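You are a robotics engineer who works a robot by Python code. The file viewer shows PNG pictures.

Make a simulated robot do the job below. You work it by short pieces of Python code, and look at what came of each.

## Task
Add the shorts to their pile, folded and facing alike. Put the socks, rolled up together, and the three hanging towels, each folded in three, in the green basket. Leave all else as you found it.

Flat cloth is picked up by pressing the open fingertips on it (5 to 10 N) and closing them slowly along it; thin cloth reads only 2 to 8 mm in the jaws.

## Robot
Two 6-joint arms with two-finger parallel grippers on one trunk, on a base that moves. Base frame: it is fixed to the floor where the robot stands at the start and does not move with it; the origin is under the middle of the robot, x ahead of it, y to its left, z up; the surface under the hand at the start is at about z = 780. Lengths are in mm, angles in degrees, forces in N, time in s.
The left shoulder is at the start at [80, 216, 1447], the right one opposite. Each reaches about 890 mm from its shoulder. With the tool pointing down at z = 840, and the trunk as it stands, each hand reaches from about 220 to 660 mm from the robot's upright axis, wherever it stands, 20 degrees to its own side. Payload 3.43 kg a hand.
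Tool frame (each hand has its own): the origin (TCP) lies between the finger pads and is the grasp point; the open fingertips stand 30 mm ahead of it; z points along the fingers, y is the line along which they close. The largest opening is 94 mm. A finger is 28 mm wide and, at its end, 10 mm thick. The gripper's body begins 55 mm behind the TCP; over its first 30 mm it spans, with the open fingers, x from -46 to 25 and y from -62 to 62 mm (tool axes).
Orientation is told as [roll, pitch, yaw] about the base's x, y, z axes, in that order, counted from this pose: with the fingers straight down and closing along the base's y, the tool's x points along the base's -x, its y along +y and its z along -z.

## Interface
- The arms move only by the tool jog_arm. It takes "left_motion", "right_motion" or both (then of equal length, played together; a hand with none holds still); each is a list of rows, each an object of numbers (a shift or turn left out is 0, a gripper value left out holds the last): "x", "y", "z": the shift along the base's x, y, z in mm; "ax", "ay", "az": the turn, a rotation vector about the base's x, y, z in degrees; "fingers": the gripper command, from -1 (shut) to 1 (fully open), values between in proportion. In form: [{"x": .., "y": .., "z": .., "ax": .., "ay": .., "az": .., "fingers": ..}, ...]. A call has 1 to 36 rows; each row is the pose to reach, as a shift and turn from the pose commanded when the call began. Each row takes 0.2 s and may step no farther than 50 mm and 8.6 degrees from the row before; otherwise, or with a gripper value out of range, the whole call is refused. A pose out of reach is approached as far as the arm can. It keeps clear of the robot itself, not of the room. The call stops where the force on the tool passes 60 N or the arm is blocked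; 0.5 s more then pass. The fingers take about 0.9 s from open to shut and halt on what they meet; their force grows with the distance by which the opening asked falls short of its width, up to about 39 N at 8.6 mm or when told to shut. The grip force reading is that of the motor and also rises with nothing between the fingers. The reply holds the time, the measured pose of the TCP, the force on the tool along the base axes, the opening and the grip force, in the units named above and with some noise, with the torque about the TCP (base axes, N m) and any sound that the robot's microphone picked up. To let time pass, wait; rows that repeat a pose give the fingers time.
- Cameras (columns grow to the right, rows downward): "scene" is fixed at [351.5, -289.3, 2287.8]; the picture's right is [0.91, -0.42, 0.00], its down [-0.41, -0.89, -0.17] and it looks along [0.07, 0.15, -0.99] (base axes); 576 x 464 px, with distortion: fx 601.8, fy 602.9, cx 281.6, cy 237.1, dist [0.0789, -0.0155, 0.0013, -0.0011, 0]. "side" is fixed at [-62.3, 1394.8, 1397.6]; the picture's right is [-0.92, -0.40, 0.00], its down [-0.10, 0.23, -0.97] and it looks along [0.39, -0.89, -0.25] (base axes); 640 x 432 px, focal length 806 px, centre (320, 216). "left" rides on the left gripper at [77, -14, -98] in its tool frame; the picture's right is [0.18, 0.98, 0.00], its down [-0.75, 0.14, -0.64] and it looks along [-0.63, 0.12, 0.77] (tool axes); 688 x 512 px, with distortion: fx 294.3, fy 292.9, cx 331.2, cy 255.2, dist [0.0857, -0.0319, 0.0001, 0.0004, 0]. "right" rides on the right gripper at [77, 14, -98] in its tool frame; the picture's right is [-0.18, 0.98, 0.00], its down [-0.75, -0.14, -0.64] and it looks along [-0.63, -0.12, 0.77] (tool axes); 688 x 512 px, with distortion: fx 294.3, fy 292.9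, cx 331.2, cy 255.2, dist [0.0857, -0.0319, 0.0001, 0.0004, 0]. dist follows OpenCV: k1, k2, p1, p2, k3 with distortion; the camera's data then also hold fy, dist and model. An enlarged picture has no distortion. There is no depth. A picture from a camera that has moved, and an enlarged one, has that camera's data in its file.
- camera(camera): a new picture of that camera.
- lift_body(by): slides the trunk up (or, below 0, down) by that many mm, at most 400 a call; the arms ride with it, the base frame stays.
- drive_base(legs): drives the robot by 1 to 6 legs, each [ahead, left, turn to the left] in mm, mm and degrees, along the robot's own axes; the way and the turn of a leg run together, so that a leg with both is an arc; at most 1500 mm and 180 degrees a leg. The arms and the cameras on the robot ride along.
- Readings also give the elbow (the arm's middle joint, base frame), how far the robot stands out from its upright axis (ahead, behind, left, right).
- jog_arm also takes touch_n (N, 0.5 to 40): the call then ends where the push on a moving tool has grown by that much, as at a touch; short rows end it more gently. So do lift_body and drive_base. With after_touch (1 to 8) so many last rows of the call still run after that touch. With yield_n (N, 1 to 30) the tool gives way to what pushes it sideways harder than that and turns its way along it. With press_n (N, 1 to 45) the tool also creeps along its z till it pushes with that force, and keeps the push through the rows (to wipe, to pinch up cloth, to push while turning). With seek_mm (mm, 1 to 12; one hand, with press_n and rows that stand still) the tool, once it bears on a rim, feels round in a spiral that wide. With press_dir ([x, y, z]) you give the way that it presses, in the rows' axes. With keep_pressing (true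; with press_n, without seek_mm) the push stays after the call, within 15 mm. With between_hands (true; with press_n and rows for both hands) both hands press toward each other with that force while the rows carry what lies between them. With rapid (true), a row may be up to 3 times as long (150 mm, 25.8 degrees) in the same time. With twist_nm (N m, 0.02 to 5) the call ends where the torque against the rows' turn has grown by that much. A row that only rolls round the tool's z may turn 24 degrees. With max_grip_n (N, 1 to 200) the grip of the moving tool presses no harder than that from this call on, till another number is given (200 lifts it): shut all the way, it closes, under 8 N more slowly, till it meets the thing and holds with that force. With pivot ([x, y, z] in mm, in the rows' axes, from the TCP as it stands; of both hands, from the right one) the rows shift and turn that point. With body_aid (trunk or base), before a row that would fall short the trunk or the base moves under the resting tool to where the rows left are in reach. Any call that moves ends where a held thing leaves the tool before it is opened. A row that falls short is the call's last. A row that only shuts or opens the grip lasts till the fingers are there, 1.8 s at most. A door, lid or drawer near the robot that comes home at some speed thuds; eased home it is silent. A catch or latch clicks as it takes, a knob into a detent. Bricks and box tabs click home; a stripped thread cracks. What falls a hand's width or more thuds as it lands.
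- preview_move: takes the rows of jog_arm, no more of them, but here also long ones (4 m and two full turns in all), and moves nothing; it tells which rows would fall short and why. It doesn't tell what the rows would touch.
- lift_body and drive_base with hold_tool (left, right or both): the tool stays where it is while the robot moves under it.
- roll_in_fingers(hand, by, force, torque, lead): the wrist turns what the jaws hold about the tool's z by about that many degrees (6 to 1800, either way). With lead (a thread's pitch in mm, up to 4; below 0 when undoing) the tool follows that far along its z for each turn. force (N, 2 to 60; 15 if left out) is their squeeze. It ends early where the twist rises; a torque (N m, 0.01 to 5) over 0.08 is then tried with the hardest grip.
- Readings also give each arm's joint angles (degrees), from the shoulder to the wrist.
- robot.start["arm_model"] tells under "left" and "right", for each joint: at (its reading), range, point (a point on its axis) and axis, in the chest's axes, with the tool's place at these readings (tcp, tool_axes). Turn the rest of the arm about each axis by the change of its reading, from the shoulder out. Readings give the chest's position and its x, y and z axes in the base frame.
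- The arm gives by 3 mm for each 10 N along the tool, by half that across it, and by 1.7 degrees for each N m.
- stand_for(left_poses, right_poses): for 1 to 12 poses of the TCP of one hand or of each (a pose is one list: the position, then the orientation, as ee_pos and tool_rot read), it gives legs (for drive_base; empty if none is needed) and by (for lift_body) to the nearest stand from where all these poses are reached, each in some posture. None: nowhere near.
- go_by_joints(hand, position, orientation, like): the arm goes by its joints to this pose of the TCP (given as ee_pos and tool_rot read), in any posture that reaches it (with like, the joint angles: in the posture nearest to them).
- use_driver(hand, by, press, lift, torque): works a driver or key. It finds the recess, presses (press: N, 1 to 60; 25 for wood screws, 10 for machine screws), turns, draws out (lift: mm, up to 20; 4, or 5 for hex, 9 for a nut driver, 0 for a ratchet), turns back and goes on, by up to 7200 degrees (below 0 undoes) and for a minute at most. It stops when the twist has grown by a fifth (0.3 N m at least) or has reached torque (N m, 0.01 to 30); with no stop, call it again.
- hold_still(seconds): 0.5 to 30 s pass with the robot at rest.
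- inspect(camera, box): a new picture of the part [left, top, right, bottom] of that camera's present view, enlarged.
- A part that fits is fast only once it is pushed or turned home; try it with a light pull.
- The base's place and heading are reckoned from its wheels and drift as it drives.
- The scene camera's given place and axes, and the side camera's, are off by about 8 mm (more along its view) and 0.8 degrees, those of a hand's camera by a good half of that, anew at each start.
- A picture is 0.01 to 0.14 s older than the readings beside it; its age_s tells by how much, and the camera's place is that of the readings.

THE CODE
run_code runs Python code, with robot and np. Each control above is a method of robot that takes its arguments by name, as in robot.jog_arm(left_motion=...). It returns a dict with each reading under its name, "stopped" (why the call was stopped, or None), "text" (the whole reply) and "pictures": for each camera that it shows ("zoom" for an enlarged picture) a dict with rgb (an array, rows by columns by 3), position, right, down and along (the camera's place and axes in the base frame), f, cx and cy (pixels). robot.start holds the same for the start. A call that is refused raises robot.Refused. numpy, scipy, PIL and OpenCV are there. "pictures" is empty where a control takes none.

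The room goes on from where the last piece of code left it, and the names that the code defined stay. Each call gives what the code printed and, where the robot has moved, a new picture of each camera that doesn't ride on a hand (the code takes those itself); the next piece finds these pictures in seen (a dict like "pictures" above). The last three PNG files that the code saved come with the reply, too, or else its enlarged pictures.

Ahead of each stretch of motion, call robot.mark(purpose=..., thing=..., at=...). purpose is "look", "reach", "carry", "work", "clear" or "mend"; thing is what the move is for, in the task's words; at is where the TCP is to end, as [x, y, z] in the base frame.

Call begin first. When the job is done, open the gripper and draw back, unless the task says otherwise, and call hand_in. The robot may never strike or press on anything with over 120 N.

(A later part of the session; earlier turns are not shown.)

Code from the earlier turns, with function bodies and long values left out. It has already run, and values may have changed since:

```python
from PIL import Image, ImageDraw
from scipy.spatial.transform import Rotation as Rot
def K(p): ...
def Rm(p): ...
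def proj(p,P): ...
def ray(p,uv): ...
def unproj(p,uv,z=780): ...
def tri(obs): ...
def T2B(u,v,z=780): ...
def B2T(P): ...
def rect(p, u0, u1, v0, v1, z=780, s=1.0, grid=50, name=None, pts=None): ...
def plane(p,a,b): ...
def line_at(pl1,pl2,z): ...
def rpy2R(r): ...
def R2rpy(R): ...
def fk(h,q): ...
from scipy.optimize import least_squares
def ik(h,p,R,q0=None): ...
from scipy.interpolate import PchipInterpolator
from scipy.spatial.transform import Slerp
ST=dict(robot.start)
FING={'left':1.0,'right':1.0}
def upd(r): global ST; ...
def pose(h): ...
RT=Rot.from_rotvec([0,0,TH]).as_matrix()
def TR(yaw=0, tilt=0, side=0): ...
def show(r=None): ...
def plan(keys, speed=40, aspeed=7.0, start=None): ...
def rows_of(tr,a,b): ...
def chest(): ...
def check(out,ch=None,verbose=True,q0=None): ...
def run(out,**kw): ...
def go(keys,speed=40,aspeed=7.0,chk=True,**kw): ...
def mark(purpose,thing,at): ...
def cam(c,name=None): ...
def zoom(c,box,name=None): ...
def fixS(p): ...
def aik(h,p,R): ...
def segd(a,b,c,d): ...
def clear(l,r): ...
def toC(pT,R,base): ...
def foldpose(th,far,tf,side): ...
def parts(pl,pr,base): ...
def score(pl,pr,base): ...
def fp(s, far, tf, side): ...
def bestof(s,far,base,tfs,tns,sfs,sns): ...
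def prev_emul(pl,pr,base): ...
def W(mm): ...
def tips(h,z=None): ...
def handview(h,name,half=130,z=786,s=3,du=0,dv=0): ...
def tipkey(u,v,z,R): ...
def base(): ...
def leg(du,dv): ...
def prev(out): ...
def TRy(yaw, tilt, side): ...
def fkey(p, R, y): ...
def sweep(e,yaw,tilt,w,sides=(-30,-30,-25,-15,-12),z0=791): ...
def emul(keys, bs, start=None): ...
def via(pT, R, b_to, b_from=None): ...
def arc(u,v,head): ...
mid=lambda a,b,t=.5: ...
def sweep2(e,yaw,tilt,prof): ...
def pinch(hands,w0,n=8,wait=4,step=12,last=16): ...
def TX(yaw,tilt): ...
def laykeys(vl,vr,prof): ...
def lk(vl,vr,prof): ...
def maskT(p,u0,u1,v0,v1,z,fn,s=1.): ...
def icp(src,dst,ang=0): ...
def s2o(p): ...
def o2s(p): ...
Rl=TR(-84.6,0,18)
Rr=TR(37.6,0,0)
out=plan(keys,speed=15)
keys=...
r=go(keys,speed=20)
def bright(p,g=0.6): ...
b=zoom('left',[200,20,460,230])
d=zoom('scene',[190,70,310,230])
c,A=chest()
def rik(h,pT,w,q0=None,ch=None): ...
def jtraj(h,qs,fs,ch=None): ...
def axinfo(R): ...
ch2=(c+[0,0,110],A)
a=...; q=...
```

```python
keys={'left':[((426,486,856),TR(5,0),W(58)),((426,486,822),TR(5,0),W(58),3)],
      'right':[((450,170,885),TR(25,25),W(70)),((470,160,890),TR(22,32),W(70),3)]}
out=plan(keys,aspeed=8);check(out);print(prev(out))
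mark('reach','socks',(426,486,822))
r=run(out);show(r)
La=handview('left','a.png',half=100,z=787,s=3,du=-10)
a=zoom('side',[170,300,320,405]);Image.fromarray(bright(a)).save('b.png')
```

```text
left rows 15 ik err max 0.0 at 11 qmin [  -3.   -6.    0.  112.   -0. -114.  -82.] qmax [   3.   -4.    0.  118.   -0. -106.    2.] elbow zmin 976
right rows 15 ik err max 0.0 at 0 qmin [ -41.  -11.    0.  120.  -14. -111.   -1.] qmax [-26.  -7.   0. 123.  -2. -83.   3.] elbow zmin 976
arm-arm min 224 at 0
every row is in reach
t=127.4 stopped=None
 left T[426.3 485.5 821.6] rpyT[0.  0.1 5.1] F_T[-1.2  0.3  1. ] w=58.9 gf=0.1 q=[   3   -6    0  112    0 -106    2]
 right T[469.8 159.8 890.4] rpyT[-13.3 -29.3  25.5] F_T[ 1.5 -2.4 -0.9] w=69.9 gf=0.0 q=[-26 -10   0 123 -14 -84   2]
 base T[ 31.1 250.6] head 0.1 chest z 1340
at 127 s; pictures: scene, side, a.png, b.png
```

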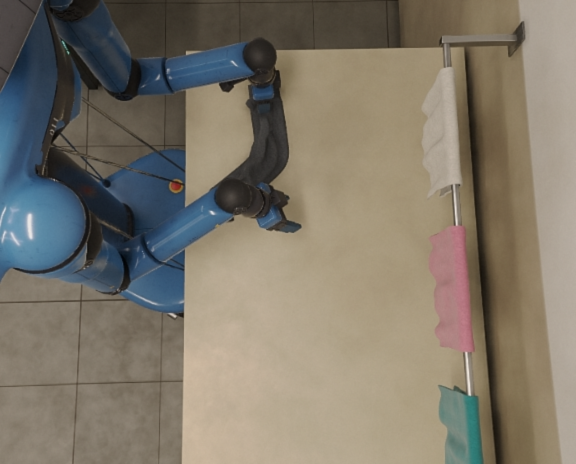

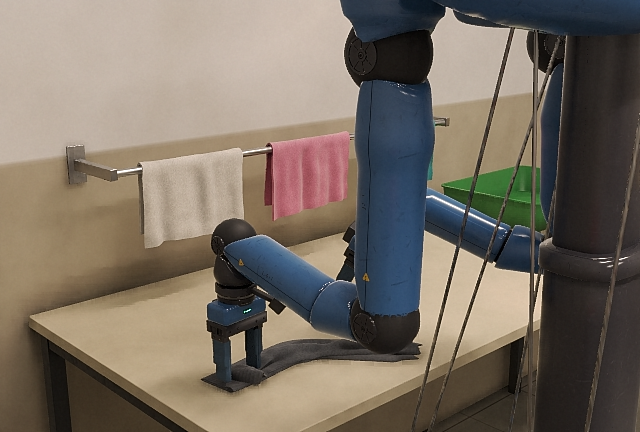

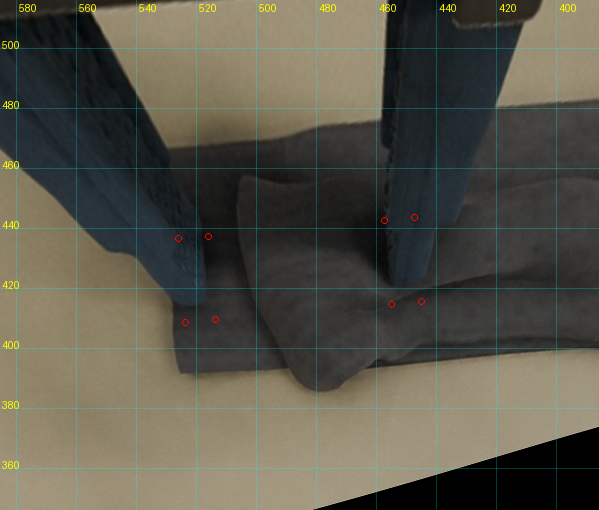

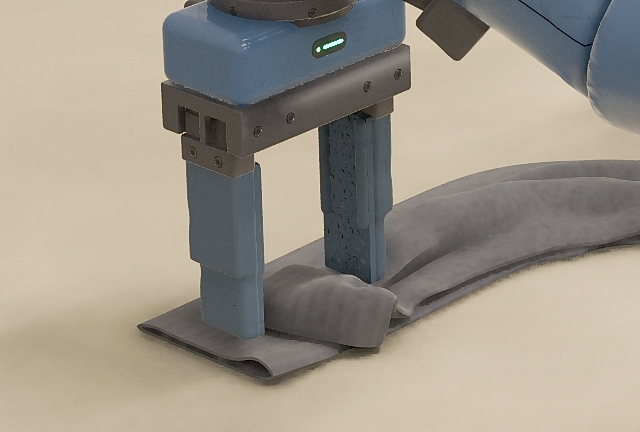

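```python
mark('work','socks',(426,486,813))
r=pinch(['left'],58,n=7,step=13,last=18)
a=zoom('side',[170,300,320,405]);Image.fromarray(bright(a)).save('b.png')
Image.fromarray(bright(cam('left'))).save('a.png')
```

```text
t=136.5 stopped=None
 left T[426.6 484.9 814.4] rpyT[-0.4 -0.3  4.7] F_T[0.2 1.5 8.5] w=4.6 gf=39.1 q=[   3   -6    0  111    0 -104    2]
 right T[469.4 159.9 890.6] rpyT[-13.3 -29.3  25.6] F_T[ 1.5 -2.5 -0.5] w=69.9 gf=0.0 q=[-26 -10   0 123 -14 -84   2]
 base T[ 31.1 250.6] head 0.1 chest z 1340
at 136 s; pictures: scene, side, b.png, a.png
```

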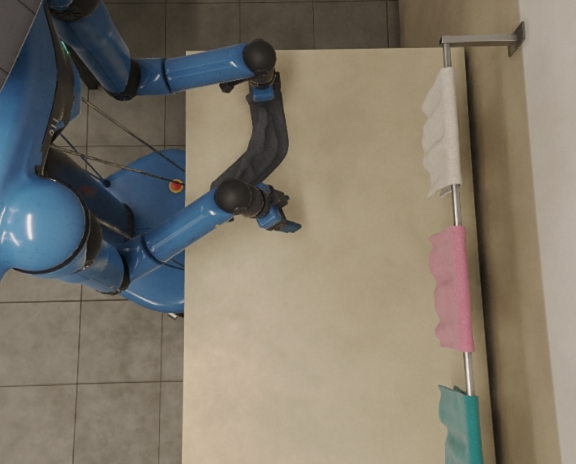

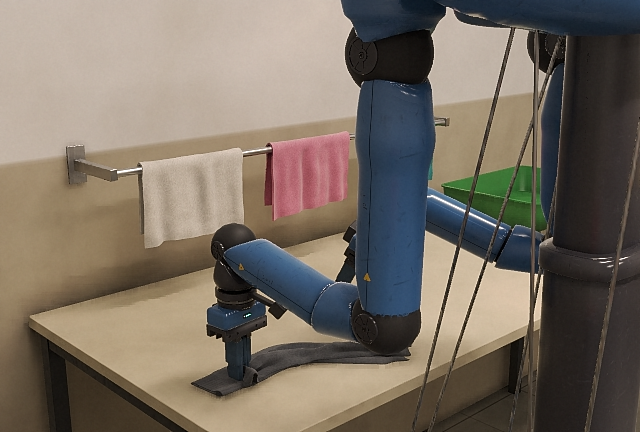

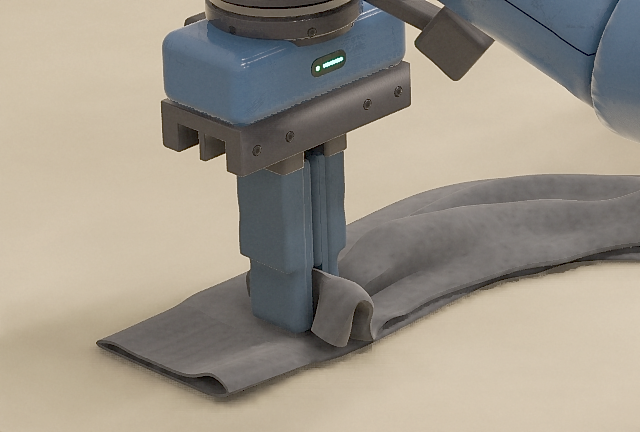

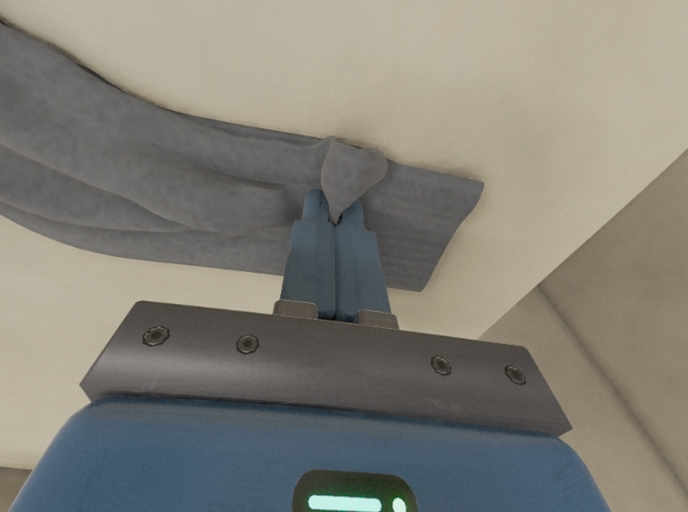

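```python
mark('mend','socks',(426,509,815))
r=go({'left':[((426,490,822),TR(5,0,-1),W(20),2),((425,510,821),TR(5,0,-2.5),W(58),4),(None,None,None,1)]},speed=10);show(r)
La=handview('left','a.png',half=100,z=787,s=3,du=-10)
a=zoom('side',[170,300,320,405]);Image.fromarray(bright(a)).save('b.png')
```

```text
t=137.9 stopped=None
 left T[425.  510.2 818. ] rpyT[-2.1  0.8  5.2] F_T[-0.1 -0.4  1.2] w=57.8 gf=0.0 q=[   9   -5    0  110    2 -106   -3]
 right T[469.8 160.2 890.4] rpyT[-13.3 -29.2  25.6] F_T[ 1.5 -2.3 -0.8] w=69.9 gf=0.1 q=[-26 -10   0 123 -14 -84   2]
 base T[ 31.1 250.6] head 0.1 chest z 1340
at 138 s; pictures: scene, side, a.png, b.png
```

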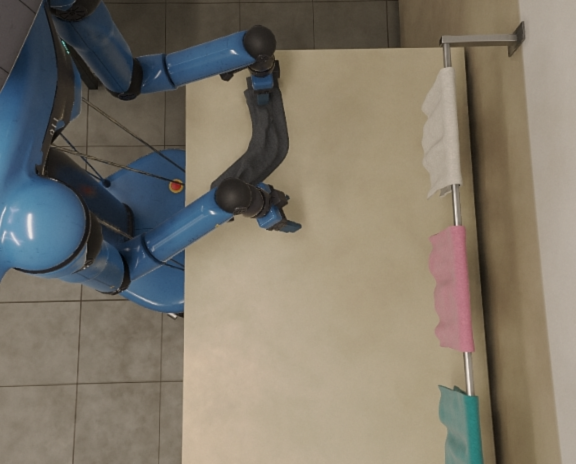

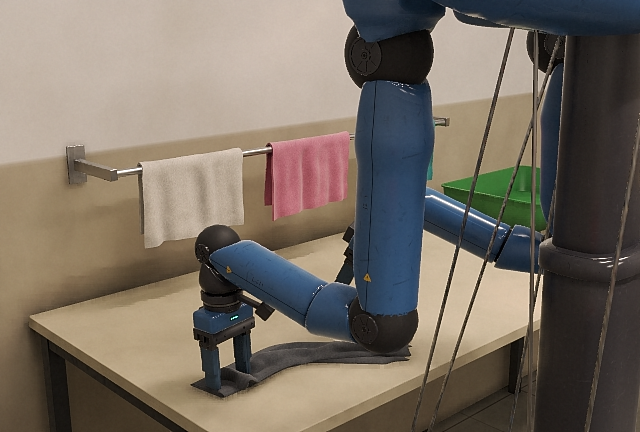

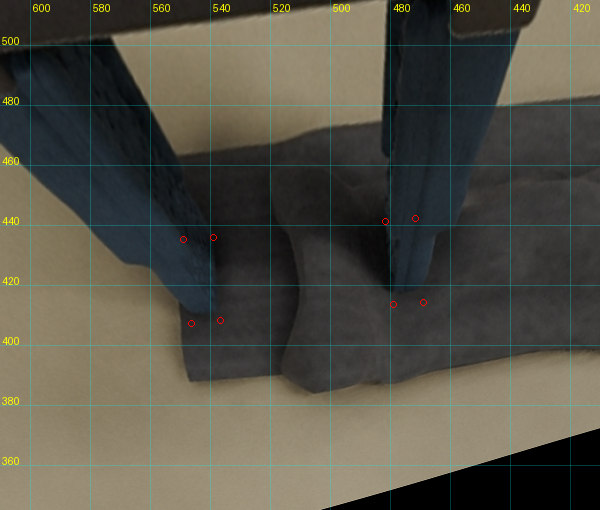

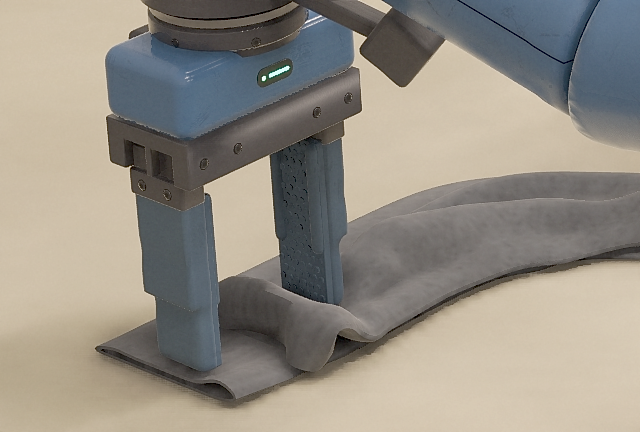

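```python
ax=T2B(np.cos(np.radians(5)),np.sin(np.radians(5)),0)
def row(d,w,f): return dict(x=float(d[0]),y=float(d[1]),z=float(d[2]),ax=float(w[0]),ay=float(w[1]),az=float(w[2]),fingers=float(f))
d=T2B(0,-2,0)
rows=[row(d,-0.8*ax,W(58))]*5
for w,t in((46,1.1),(36,1.7),(27,2.5),(18,3.6)):
    rows+=[row(d,-t*ax,W(w))]*2
rows+=[row(d,-3.6*ax,-1)]*3
r=upd(robot.jog_arm(left_motion=rows,press_n=9));FING['left']=-1;show(r)
a=zoom('side',[170,300,320,405]);Image.fromarray(bright(a)).save('b.png')
Image.fromarray(bright(cam('left'))).save('a.png')
```

```text
t=141.5 stopped=None
 left T[425.3 508.6 813.6] rpyT[-5.9  0.4  5. ] F_T[-1.3 -0.   9.6] w=6.8 gf=39.4 q=[  11   -5    0  110    6 -105   -5]
 right T[469.2 159.8 890.6] rpyT[-13.3 -29.3  25.6] F_T[ 1.5 -2.4 -0.8] w=69.9 gf=0.0 q=[-26 -10   0 123 -14 -84   2]
 base T[ 31.1 250.6] head 0.1 chest z 1340
at 142 s; pictures: scene, side, b.png, a.png
```

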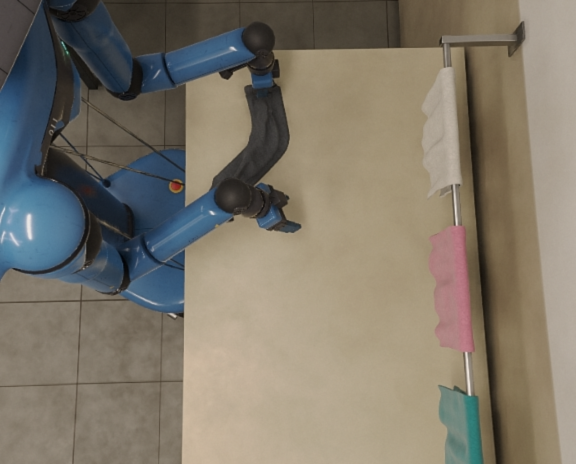

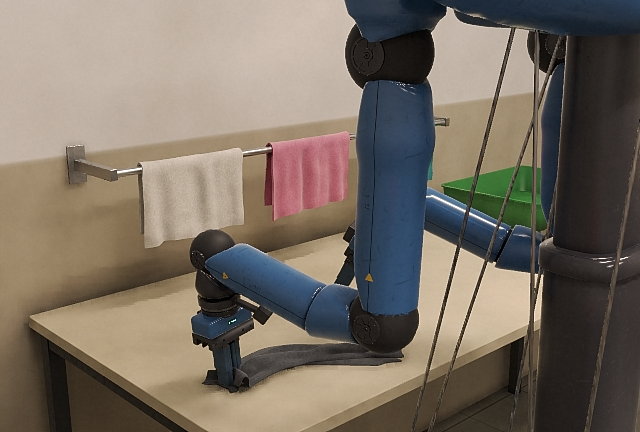

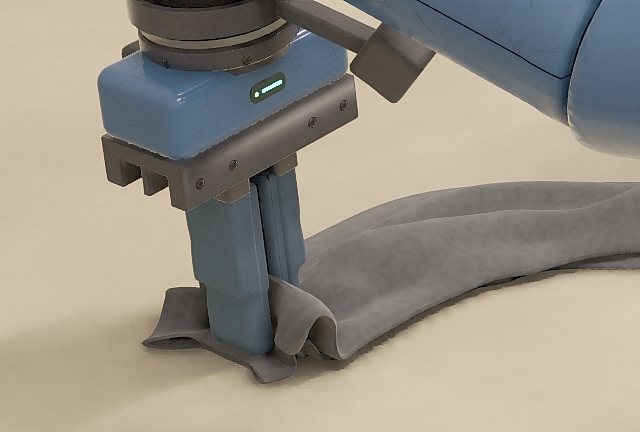

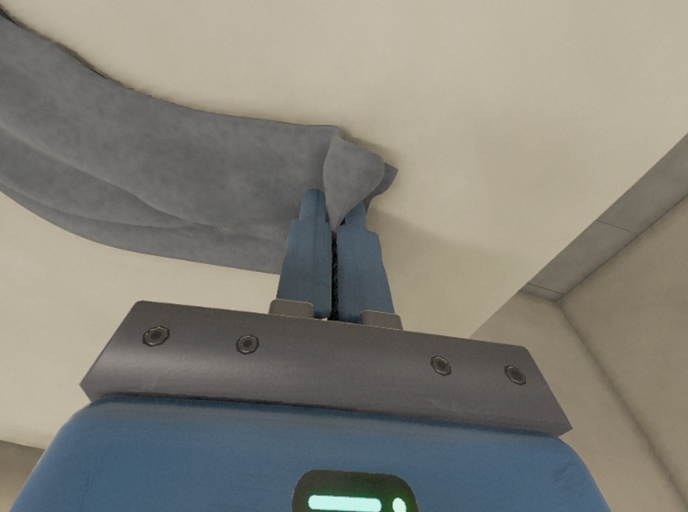

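```python
mark('work','socks',(425,508,924))
r=upd(robot.lift_body(by=110));show(r)
def keytraj(h,keys,N,ts=None):
    p,R=pose(h);P=[p];Rs=[R];F=[FING[h]]
    for k in keys:
        P.append(P[-1] if k[0] is None else T2B(*k[0]));Rs.append(Rs[-1] if k[1] is None else k[1]);F.append(F[-1] if k[2] is None else k[2])
    t=np.linspace(0,1,len(P)) if ts is None else np.r_[0,ts];s=np.linspace(0,1,N+1)
    return PchipInterpolator(t,np.array(P))(s),Slerp(t,Rot.from_matrix(np.array(Rs)))(s),np.interp(s,t,F)
def steps(tr): return np.linalg.norm(np.diff(tr[0],axis=0),axis=1).max().round(1),np.degrees((tr[1][1:]*tr[1][:-1].inv()).magnitude()).max().round(2)
def wtraj(h,pT1,w1,N,f1=None,wfun=None):
    q=np.array(ST[h+'_joint angles'],float);c,A=chest();p0=B2T(c+A@fk(h,q)[0]);w0=q[4:].copy();qs=[q.copy()]
    for s in np.linspace(0,1,N+1)[1:]:
        w=w0+(np.array(w1)-w0)*(s if wfun is None else wfun(s));e=s*s*(3-2*s)
        q=rik(h,p0+(np.array(pT1)-p0)*e,w,q);qs.append(q)
    return jtraj(h,qs,np.linspace(FING[h],FING[h] if f1 is None else f1,N+1)),np.array(qs)
N=36
tr,qs=wtraj('right',(478,165,918),(-152,-11,-164),N,wfun=lambda s:np.array([s**1.25,min(1,s*1.15),s**0.85]))
Rl=TRy(20,30,-35)
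tl=keytraj('left',[((455,430,1090),TRy(10,25,-18),-1),(tipkey(520,340,1190,Rl),TRy(16,30,-32),-1),(tipkey(572,205,1195,Rl),Rl,-1)],N,[.35,.7,1])
print(steps(tr),steps(tl));print(np.round(qs[::6]))
out={'left':tl,'right':tr};res=check(out);print(prev(out))
```

```text
t=143.3 stopped=None
 left T[424.9 508.1 919.3] rpyT[-5.9  0.8  5. ] F_T[-0.4 -1.1  0.1] w=6.8 gf=38.8 q=[  11   -6    0  109    6 -105   -4]
 right T[469.6 159.8 999.3] rpyT[-13.3 -29.2  25.6] F_T[ 0.8 -2.  -0.5] w=69.9 gf=0.1 q=[-26 -11   0 123 -14 -83   2]
 base T[ 31.1 250.6] head 0.1 chest z 1450
(np.float64(3.4), np.float64(9.2)) (np.float64(16.6), np.float64(2.36))
[[ -26.  -11.    0.  123.  -14.  -83.    2.]
 [ -33.  -16.    0.  121.  -29.  -70.  -34.]
 [ -39.  -19.    0.  113.  -49.  -56.  -63.]
 [ -39.  -21.    0.  104.  -72.  -42.  -90.]
 [ -33.  -22.    0.   96.  -97.  -28. -116.]
 [ -25.  -22.    0.   93. -124.  -14. -140.]
 [ -22.  -22.    0.   91. -152.  -11. -164.]]
left rows 36 ik err max 0.0 at 20 qmin [ -32.   -9.    0.  109.   -5. -113.   -4.] qmax [  11.   19.    0.  145.   13. -101.   59.] elbow zmin 1086
right rows 36 ik err max 0.0 at 14 qmin [ -39.  -22.    0.   91. -152.  -83. -164.] qmax [-22. -11.   0. 123. -14. -11.   2.] elbow zmin 1087
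arm-arm min 275 at 13
right hand would fall short: row 22, 23, 24, 25, 26, 27, 28, 29, 30, 31, 32, 33, 34, 35, 36 (row 22: joint 6 at its end (1 is at the shoulder); short by 3.0 mm and 36.0 degrees; another posture of the arm reaches the last pose; with body_aid the robot looks for a place from which the rows are in reach)
at 143 s; pictures: scene, side
```

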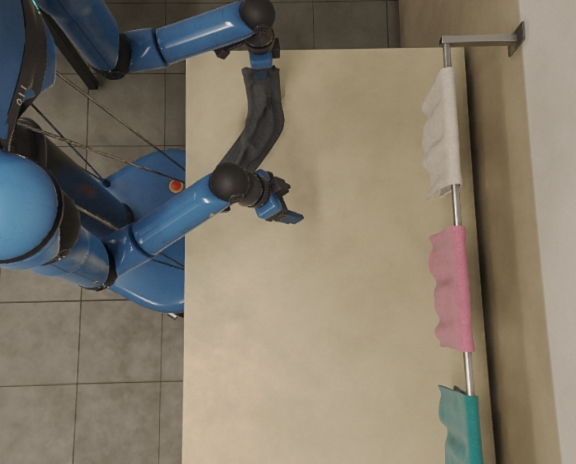

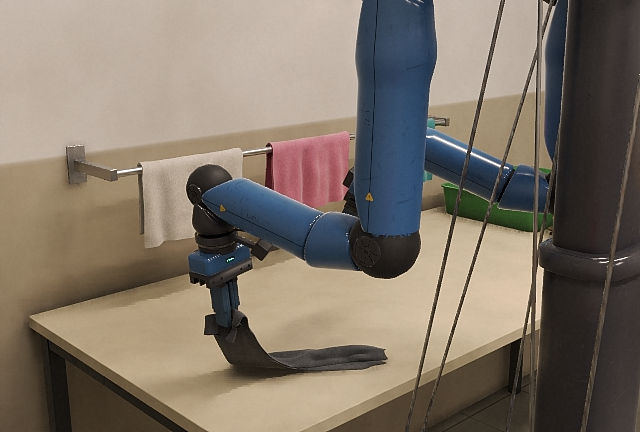

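```python
def rows_of(tr,a,b):
    p,R,f=tr;rows=[];wp=np.zeros(3)
    for i in range(a+1,b+1):
        d=p[i]-p[a];w=(R[i]*R[a].inv()).as_rotvec(degrees=True);n=np.linalg.norm(w)
        if n>1e-6: w=min([w*(1+360*k/n) for k in(-2,-1,0,1)],key=lambda x:np.linalg.norm(x-wp))
        wp=w
        rows.append(dict(x=float(d[0]),y=float(d[1]),z=float(d[2]),ax=float(w[0]),ay=float(w[1]),az=float(w[2]),fingers=float(np.clip(f[i],-1,1))))
    return rows
def rowsteps(rows):
    w=np.array([[0,0,0]]+[[r['ax'],r['ay'],r['az']] for r in rows]);return np.linalg.norm(np.diff(w,axis=0),axis=1).max()
print(prev(out),rowsteps(rows_of(tr,0,36)),rowsteps(rows_of(tr,0,18)))
```

```text
every row is in reach 24.980652024035475 9.204720016838705
at 143 s; pictures: scene, side
```

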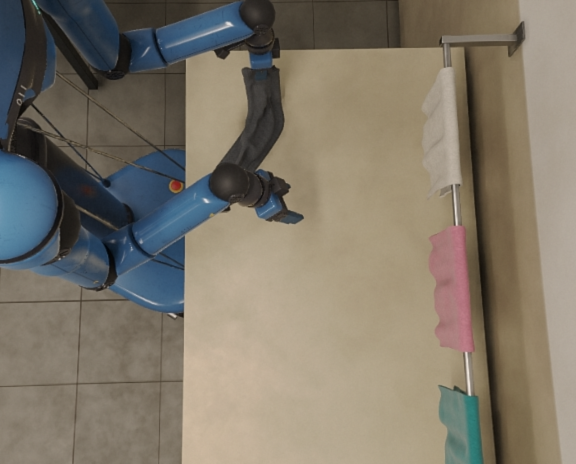

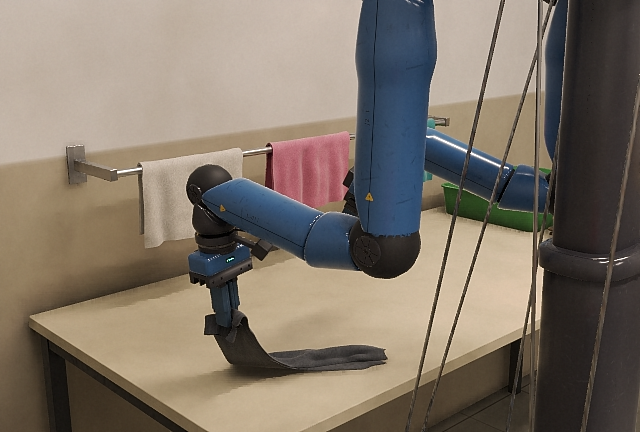

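```python
N=42
tr,qs=wtraj('right',(478,165,918),(-152,-11,-164),N,wfun=lambda s:np.array([s**1.25,min(1,s*1.15),s**0.85]))
tl=keytraj('left',[((470,430,1090),TRy(10,25,-18),-1),(tipkey(535,340,1190,Rl),TRy(16,30,-32),-1),(tipkey(572,205,1195,Rl),Rl,-1)],N,[.35,.7,1])
out={'left':tl,'right':tr};print(steps(tr))
mark('work','socks',tipkey(572,205,1195,Rl))
r=run(out);show(r)
La=cam('left');Ra=cam('right')
Image.fromarray(np.hstack([bright(La),bright(Ra)])).save('c.png')
Zs=zoom('side',[170,60,470,330]);Image.fromarray(bright(Zs,.7)).save('a.png')
```

```text
(np.float64(2.9), np.float64(8.01))
t=152.9 stopped=None
 left T[ 552.7  213.5 1217.2] rpyT[-38.8 -24.3  38.5] F_T[-0.3 -0.8  1.6] w=6.8 gf=39.1 q=[ -32   20    0  126   -6 -101   59]
 right T[478.5 164.3 918.7] rpyT[ 75.1 -46.5 -62.2] F_T[ 2.  -1.6 -0.8] w=69.9 gf=0.0 q=[ -22  -22    0   91 -154  -11 -162]
 base T[ 31.2 250.5] head 0.1 chest z 1450
at 153 s; pictures: scene, side, c.png, a.png
```

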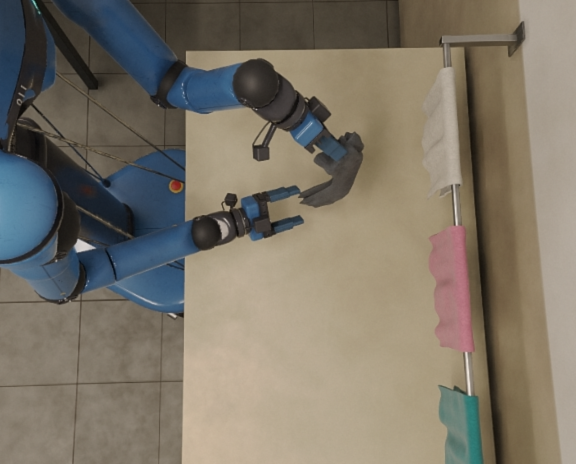

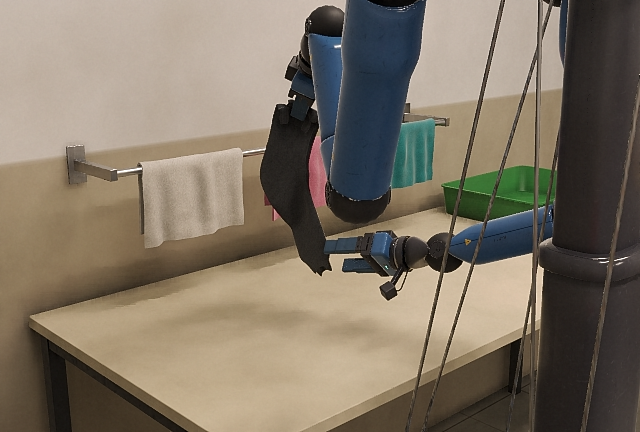

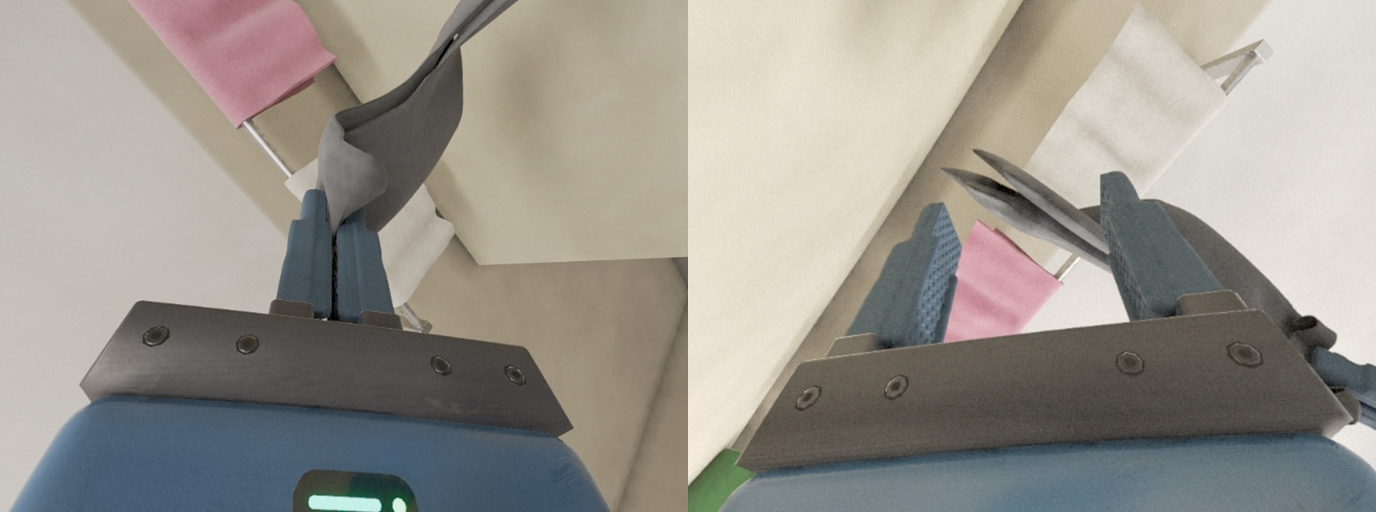

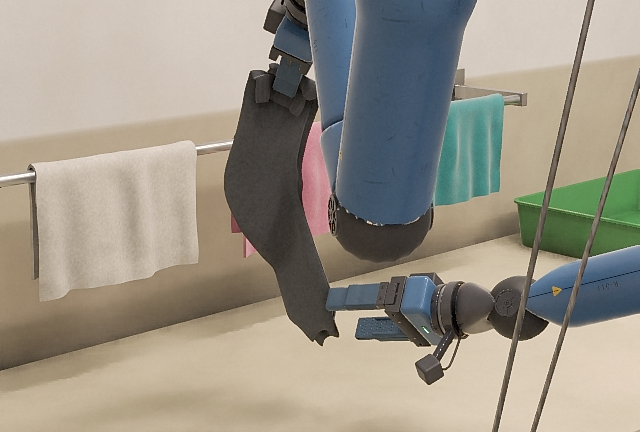

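```python
def overlay(p,pts,name=None,g=.65):
    im=Image.fromarray(bright(p,g));d=ImageDraw.Draw(im)
    for x,y in proj(p,pts): d.ellipse([x-2,y-2,x+2,y+2],fill=(255,0,0))
    if name: im.save(name)
    return im
Zs=zoom('side',[285,205,405,300]);Zc=fixS(zoom('scene',[250,140,380,250]))
overlay(Zs,tips('right'),'a.png');overlay(Zc,tips('right'),'b.png')
Zr=zoom('right',[220,110,480,300]);overlay(Zr,tips('right'),'c.png')
print(axinfo(pose('right')[1]))
```

```text
az 17 pitch -10 y[-0.1   0.74  0.67] x[-0.32  0.61 -0.73]
at 154 s; pictures: a.png, b.png, c.png
```

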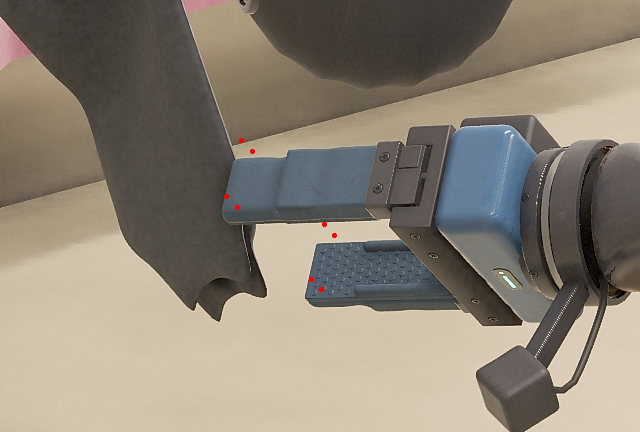

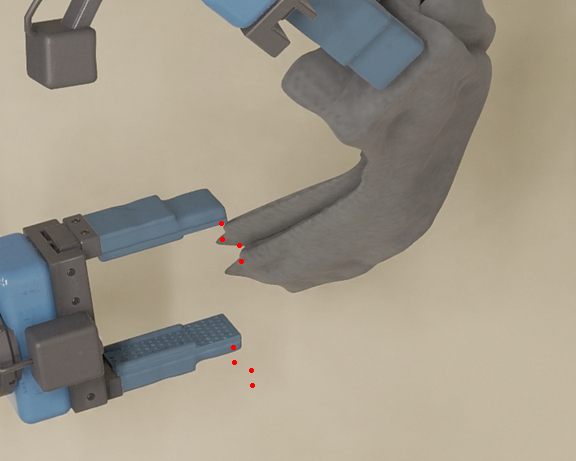

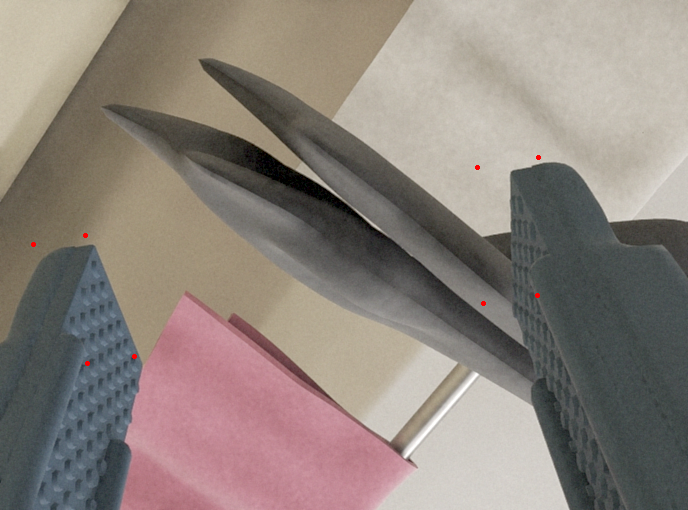

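```python
def shifted(p,dx,dy):
    q=dict(p);q['cx']=p['cx']+dx;q['cy']=p['cy']+dy;return q
Zs2=shifted(Zs,-7,18);Zc2=shifted(Zc,-10,-33)
pR,RR=pose('right')
for nm,obs in (('A near',[(Zc2,(217,243)),(Zr,(201,60))]),('B near',[(Zc2,(225,274)),(Zr,(104,106))]),('B near s',[(Zc2,(225,274)),(Zs2,(265,296))]),('B far',[(Zc2,(292,291)),(Zs2,(218,320))]),('A near s',[(Zc2,(217,243)),(Zs2,(218,320))])):
    X,e=tri(obs);print(nm,np.round(B2T(X)),'tool',np.round(RR.T@(X-pR)),e)
```

```text
A near [503. 195. 880.] tool [39. -6. 38.] [array([-0.1,  4.4]), array([ 11.3, -10.2])]
B near [507. 178. 871.] tool [ 34. -24.  40.] [array([-0.6,  4.5]), array([11. , -9.9])]
B near s [507. 178. 885.] tool [ 23. -15.  37.] [array([ 0.4, -0.2]), array([0.6, 0.1])]
B far [546. 172. 863.] tool [ 23. -38.  76.] [array([-0.5,  0.7]), array([-0.9, -0.2])]
A near s [507. 201. 878.] tool [42. -2. 44.] [array([ 6., -6.]), array([10.8,  2.1])]
at 154 s; pictures: none, as the robot has not moved
```

```python
tr,qs=wtraj('right',(523,183,900),(-153,-10,-163),6,f1=W(84));tr[2][1:]=W(84)
print(np.round(qs[-1]),prev({'right':tr}))
mark('reach','socks',(523,183,900))
r=run({'right':tr});show(r)
Zs=zoom('side',[265,205,385,300]);overlay(Zs,tips('right'),'a.png')
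Image.fromarray(bright(cam('right'))).save('b.png')
```

```text
[ -22.  -13.    0.   83. -153.  -10. -163.] every row is in reach
t=155.9 stopped=None
 left T[ 552.8  213.8 1217.1] rpyT[-38.8 -24.2  38.5] F_T[-0.2 -0.7  1.6] w=6.8 gf=38.8 q=[ -32   20    0  126   -6 -101   59]
 right T[522.5 182.9 899.2] rpyT[ 72.9 -46.1 -60.6] F_T[ 2.7 -2.5 -0.8] w=84.0 gf=0.0 q=[ -22  -14    0   83 -151  -10 -165]
 base T[ 31.1 250.6] head 0.1 chest z 1450
at 156 s; pictures: scene, side, a.png, b.png
```

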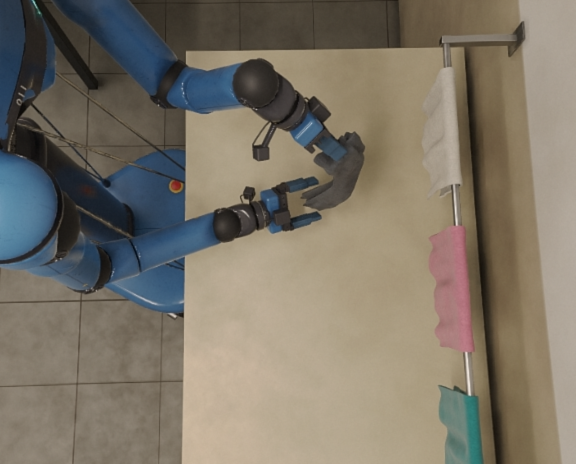

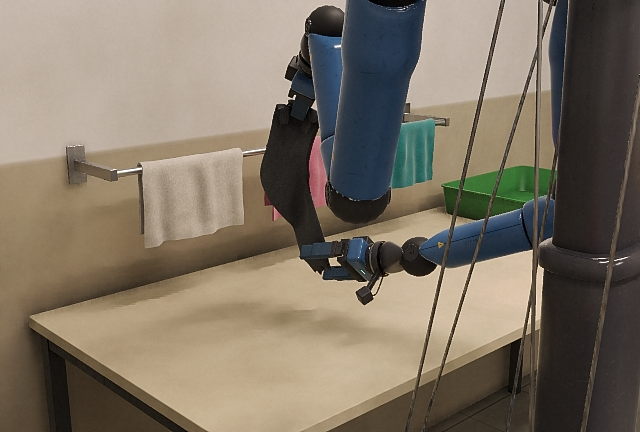

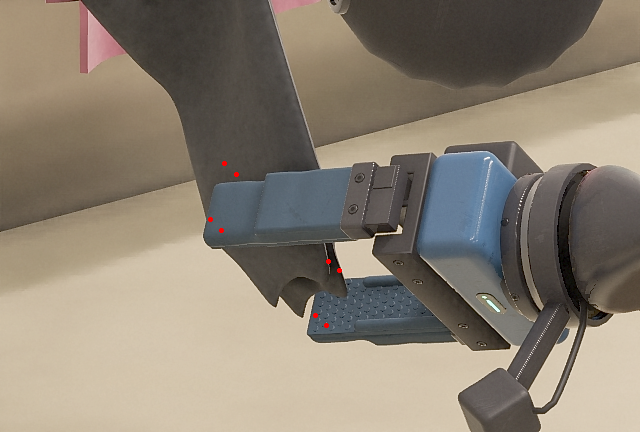

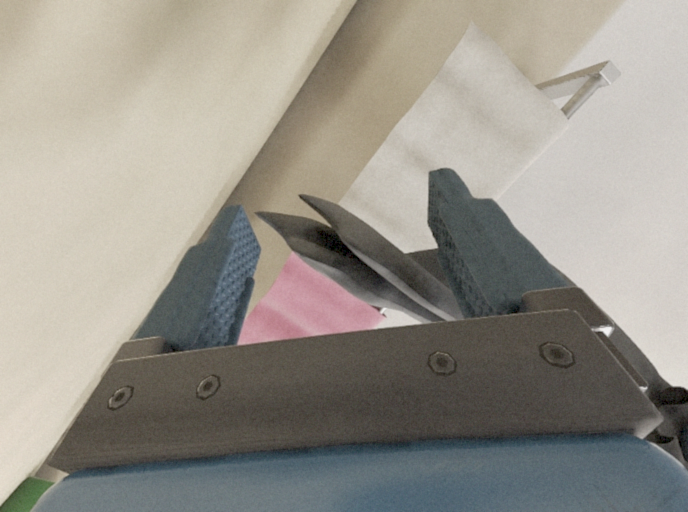

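```python
mark('work','socks',(523,183,900))
r=upd(robot.jog_arm(right_motion=[dict(fingers=W(55)),dict(fingers=W(30)),dict(fingers=-1),dict(fingers=-1),dict(fingers=-1)],left_motion=[dict(z=-2.*i) for i in range(1,6)]));FING['right']=-1;show(r)
Zs=zoom('side',[265,205,385,300]);Image.fromarray(bright(Zs)).save('a.png')
Image.fromarray(bright(cam('right'))).save('b.png')
M0=np.array([523,183,903.]);az,pt=np.radians(18),np.radians(-15)
EA=np.array([np.cos(pt)*np.cos(az),np.cos(pt)*np.sin(az),np.sin(pt)]);EN=np.array([-np.sin(az),np.cos(az),0]);EU=np.cross(EA,EN)
def wrist_at(a): return (-151+a/640*309,-10,-165+a/640*333)
def takeup(phi): return 0.39*max(0,min(phi,410)-50)+0.53*max(0,phi-410)
def cuff_at(a,extra=0,dax=0):
    psi=np.interp(a,[0,160,320,480],[90,40,25,15]);phi=42+a+(90-psi);s=takeup(phi)+extra
    beta=np.radians(np.interp(s,[0,40,100,190],[0,-25,-22,20]))
    perp=(170-s)+122*np.cos(beta)-6;ax=-18+122*np.sin(beta)+dax
    Rr=np.interp(phi,[40,130,400,600],[8,20,24,32]);psi=np.radians(psi)
    d=np.cos(psi)*EN+np.sin(psi)*EU;n=-np.sin(psi)*EN+np.cos(psi)*EU
    R=TRy(np.interp(a,[0,160,320,440],[20,42,35,18]),np.interp(a,[0,160,320],[30,22,15]),np.interp(a,[0,160,320,440],[-35,-35,-40,-45]))
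    return M0+perp*d+Rr*n+ax*EA,R,s
def wind(a0,a1,left=True,ex=(0,0),dax=(0,0),step=7.6,Mto=None):
    N=int(np.ceil(abs(a1-a0)/step));aa=np.linspace(a0,a1,N+1)
    q=np.array(ST['right_joint angles'],float);c,A=chest();p0=B2T(c+A@fk('right',q)[0]);dw=q[4:]-wrist_at(a0);qs=[q.copy()]
    Mt=M0 if Mto is None else np.array(Mto)
    for i in range(1,N+1):
        t=i/N;q=rik('right',p0+(Mt-p0)*t,np.array(wrist_at(aa[i]))+dw*(1-t),q);qs.append(q)
    out={'right':jtraj('right',qs,[-1]*(N+1))}
    if left:
        P=[];Rs=[]
        for i in range(N+1):
            t=i/N;p,R,s=cuff_at(aa[i],ex[0]+(ex[1]-ex[0])*t,dax[0]+(dax[1]-dax[0])*t);P.append(T2B(*tipkey(*p,R)));Rs.append(R)
        P=np.array(P);pl,Rl_=pose('left');e=pl-P[0];P=P+e*(1-np.linspace(0,1,N+1))[:,None];Rs[0]=Rl_
        out['left']=(P,Rot.from_matrix(np.array(Rs)),-np.ones(N+1));print('start offset',np.round(B2T(e)))
    return out
for a in range(0,520,40): p,R,s=cuff_at(a);print(a,np.round(p),round(s),round(np.linalg.norm(p-M0)))
out=wind(0,160);check(out);print(prev(out),steps(out['right']),steps(out['left']))
```

```text
t=157.3 stopped=None
 left T[ 553.   213.7 1206.8] rpyT[-38.8 -24.2  38.5] F_T[-1.2  0.4  2.3] w=6.8 gf=38.6 q=[-32  18   0 126  -6 -99  59]
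 right T[522.5 182.7 898.6] rpyT[ 72.2 -45.8 -60.2] F_T[ 2.7 -2.  -0.3] w=7.2 gf=39.3 q=[ -22  -14    0   83 -150  -10 -166]
 base T[ 31.1 250.6] head 0.1 chest z 1450
0 [ 579.  193. 1184.] 0 287
40 [ 537.  233. 1168.] 17 270
80 [ 491.  259. 1137.] 38 248
120 [ 471.  287. 1099.] 58 228
160 [ 456.  305. 1059.] 79 209
200 [ 454.  300. 1041.] 96 193
240 [ 463.  300. 1023.] 113 178
280 [ 476.  298. 1004.] 130 161
320 [493. 292. 985.] 149 140
360 [517. 279. 966.] 172 115
400 [537. 260. 951.] 194 92
440 [541. 241. 943.] 217 73
480 [546. 221. 936.] 240 56
start offset [-7. 12.  2.]
right rows 22 ik err max 0.0 at 22 qmin [ -24.  -14.    0.   83. -150.  -10. -166.] qmax [-22. -14.   0.  88. -74. -10. -82.] elbow zmin 1090
left rows 22 ik err max 0.0 at 2 qmin [ -34.  -14.    0.  126.  -13. -101.   59.] qmax [-32.  18.   0. 141.  -5. -86.  79.] elbow zmin 1086
arm-arm min 210 at 22
every row is in reach (np.float64(0.2), np.float64(7.31)) (np.float64(11.0), np.float64(0.85))
at 158 s; pictures: scene, side, a.png, b.png
```

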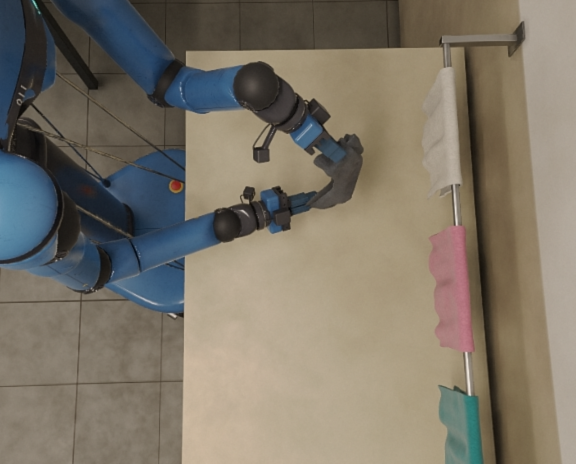

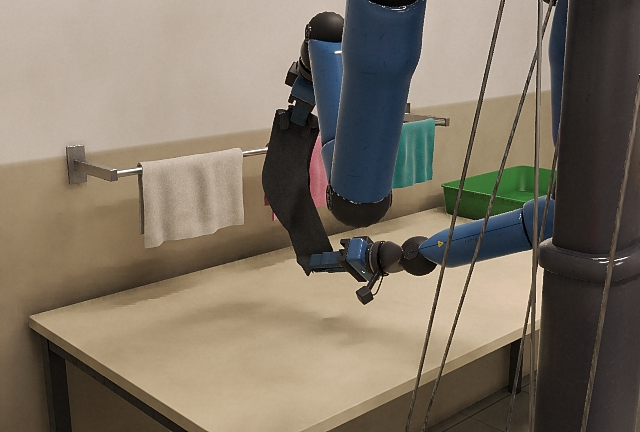

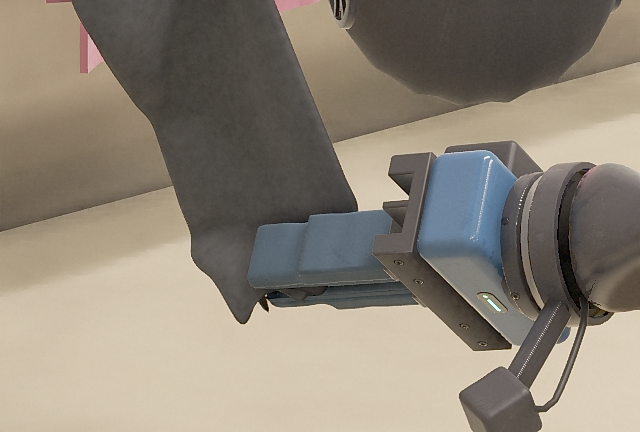

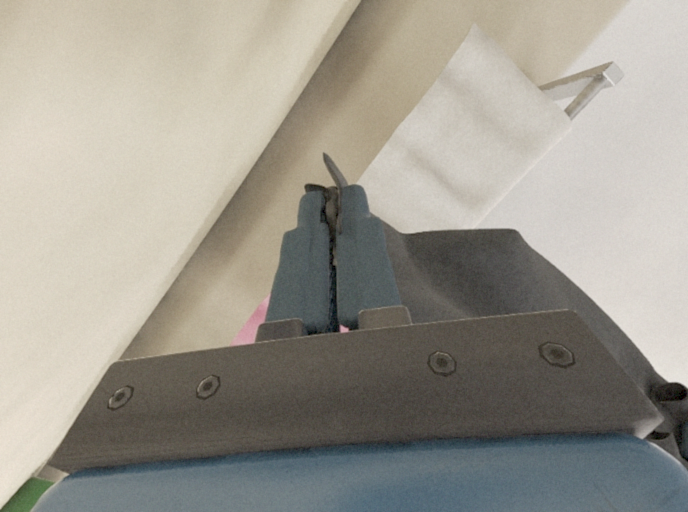

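```python
def looks(boxs=(240,130,420,310),boxc=(240,120,380,250)):
    a=zoom('side',list(boxs));Image.fromarray(bright(a,.55)).save('a.png')
    b=zoom('scene',list(boxc));Image.fromarray(bright(b,.55)).save('b.png')
    l=cam('left');r_=cam('right');Image.fromarray(np.hstack([bright(l),bright(r_)])).save('c.png');return a,b,l,r_
mark('work','socks',M0)
r=run(out);show(r);print(r['text'].split('left_ee')[0])
PP=looks()
```

```text
t=162.8 stopped=None
 left T[ 436.6  310.3 1081.3] rpyT[-37.4 -18.1  55.1] F_T[-1.3 -0.8  2. ] w=6.8 gf=38.9 q=[-34 -14   0 138 -14 -85  79]
 right T[523.7 183.6 903.5] rpyT[-47.5  61.9 142.7] F_T[ 1.3 -2.8 -1.3] w=7.2 gf=39.0 q=[-24 -14   0  88 -72 -10 -84]
 base T[ 31.1 250.6] head 0.1 chest z 1450
time_s: 162.8
at 163 s; pictures: scene, side, a.png, b.png, c.png
```

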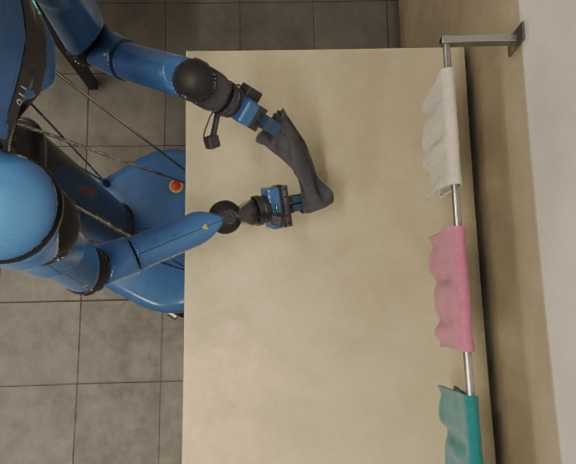

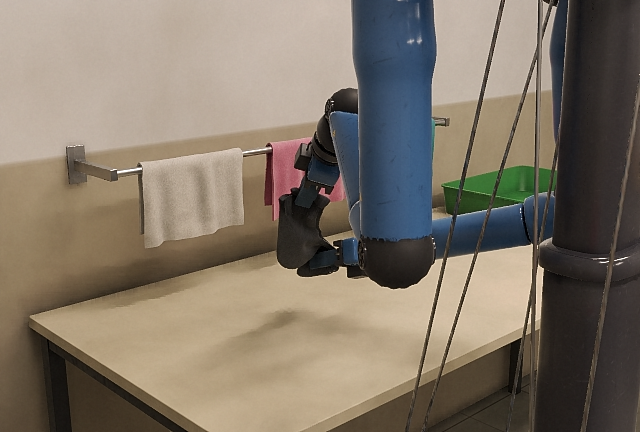

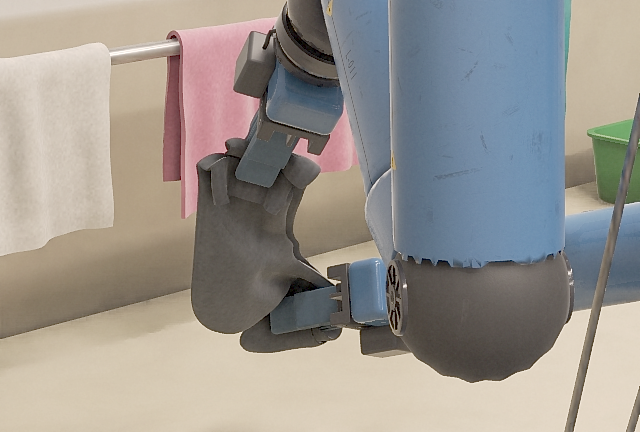

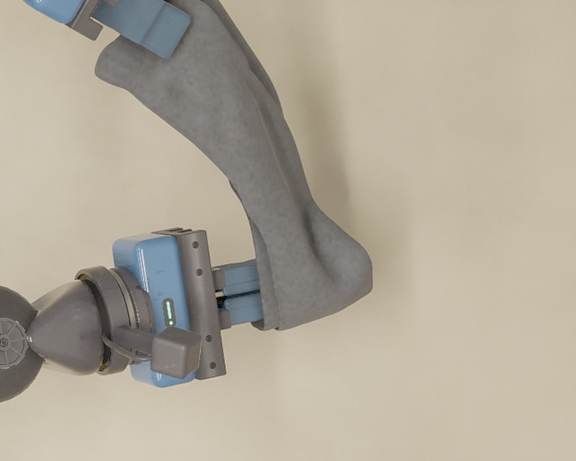

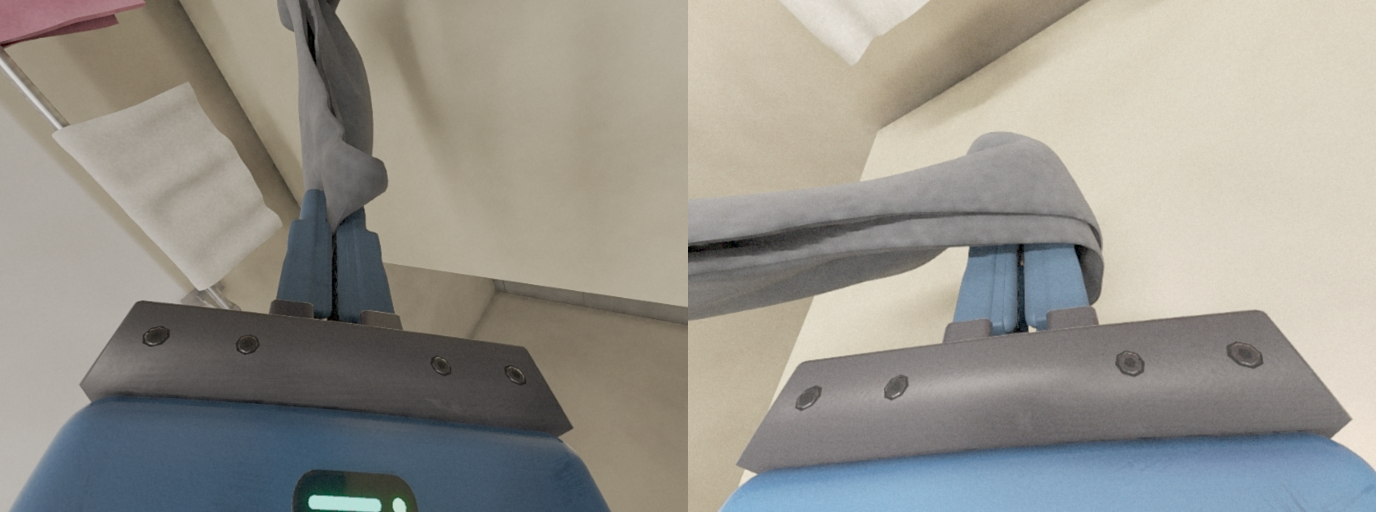

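```python
out=wind(160,300,dax=(0,-18));check(out);print(prev(out),steps(out['right']),steps(out['left']))
r=run(out);show(r)
PP=looks()
```

```text
start offset [ 0.  1. -0.]
right rows 19 ik err max 0.0 at 0 qmin [-24. -14.   0.  88. -72. -10. -84.] qmax [-20. -14.   0.  91.  -6. -10.  -9.] elbow zmin 1090
left rows 19 ik err max 0.0 at 0 qmin [-34. -17.   0. 128. -13. -85.  66.] qmax [-24. -14.   0. 138.   4. -70.  79.] elbow zmin 1090
arm-arm min 167 at 19
every row is in reach (np.float64(0.1), np.float64(7.45)) (np.float64(3.7), np.float64(0.72))
t=169.2 stopped=None
 left T[ 449.1  301.5 1022.1] rpyT[-40.5 -12.1  46.2] F_T[ 0.8 -1.2  2.4] w=6.8 gf=38.6 q=[-24 -17   0 128   4 -70  66]
 right T[522.9 182.6 902.4] rpyT[-31.5 -62.7  53.8] F_T[ 2.1 -0.9 -0.1] w=6.8 gf=39.1 q=[-20 -14   0  92  -2 -10 -12]
 base T[ 31.1 250.6] head 0.1 chest z 1450
at 170 s; pictures: scene, side, a.png, b.png, c.png
```

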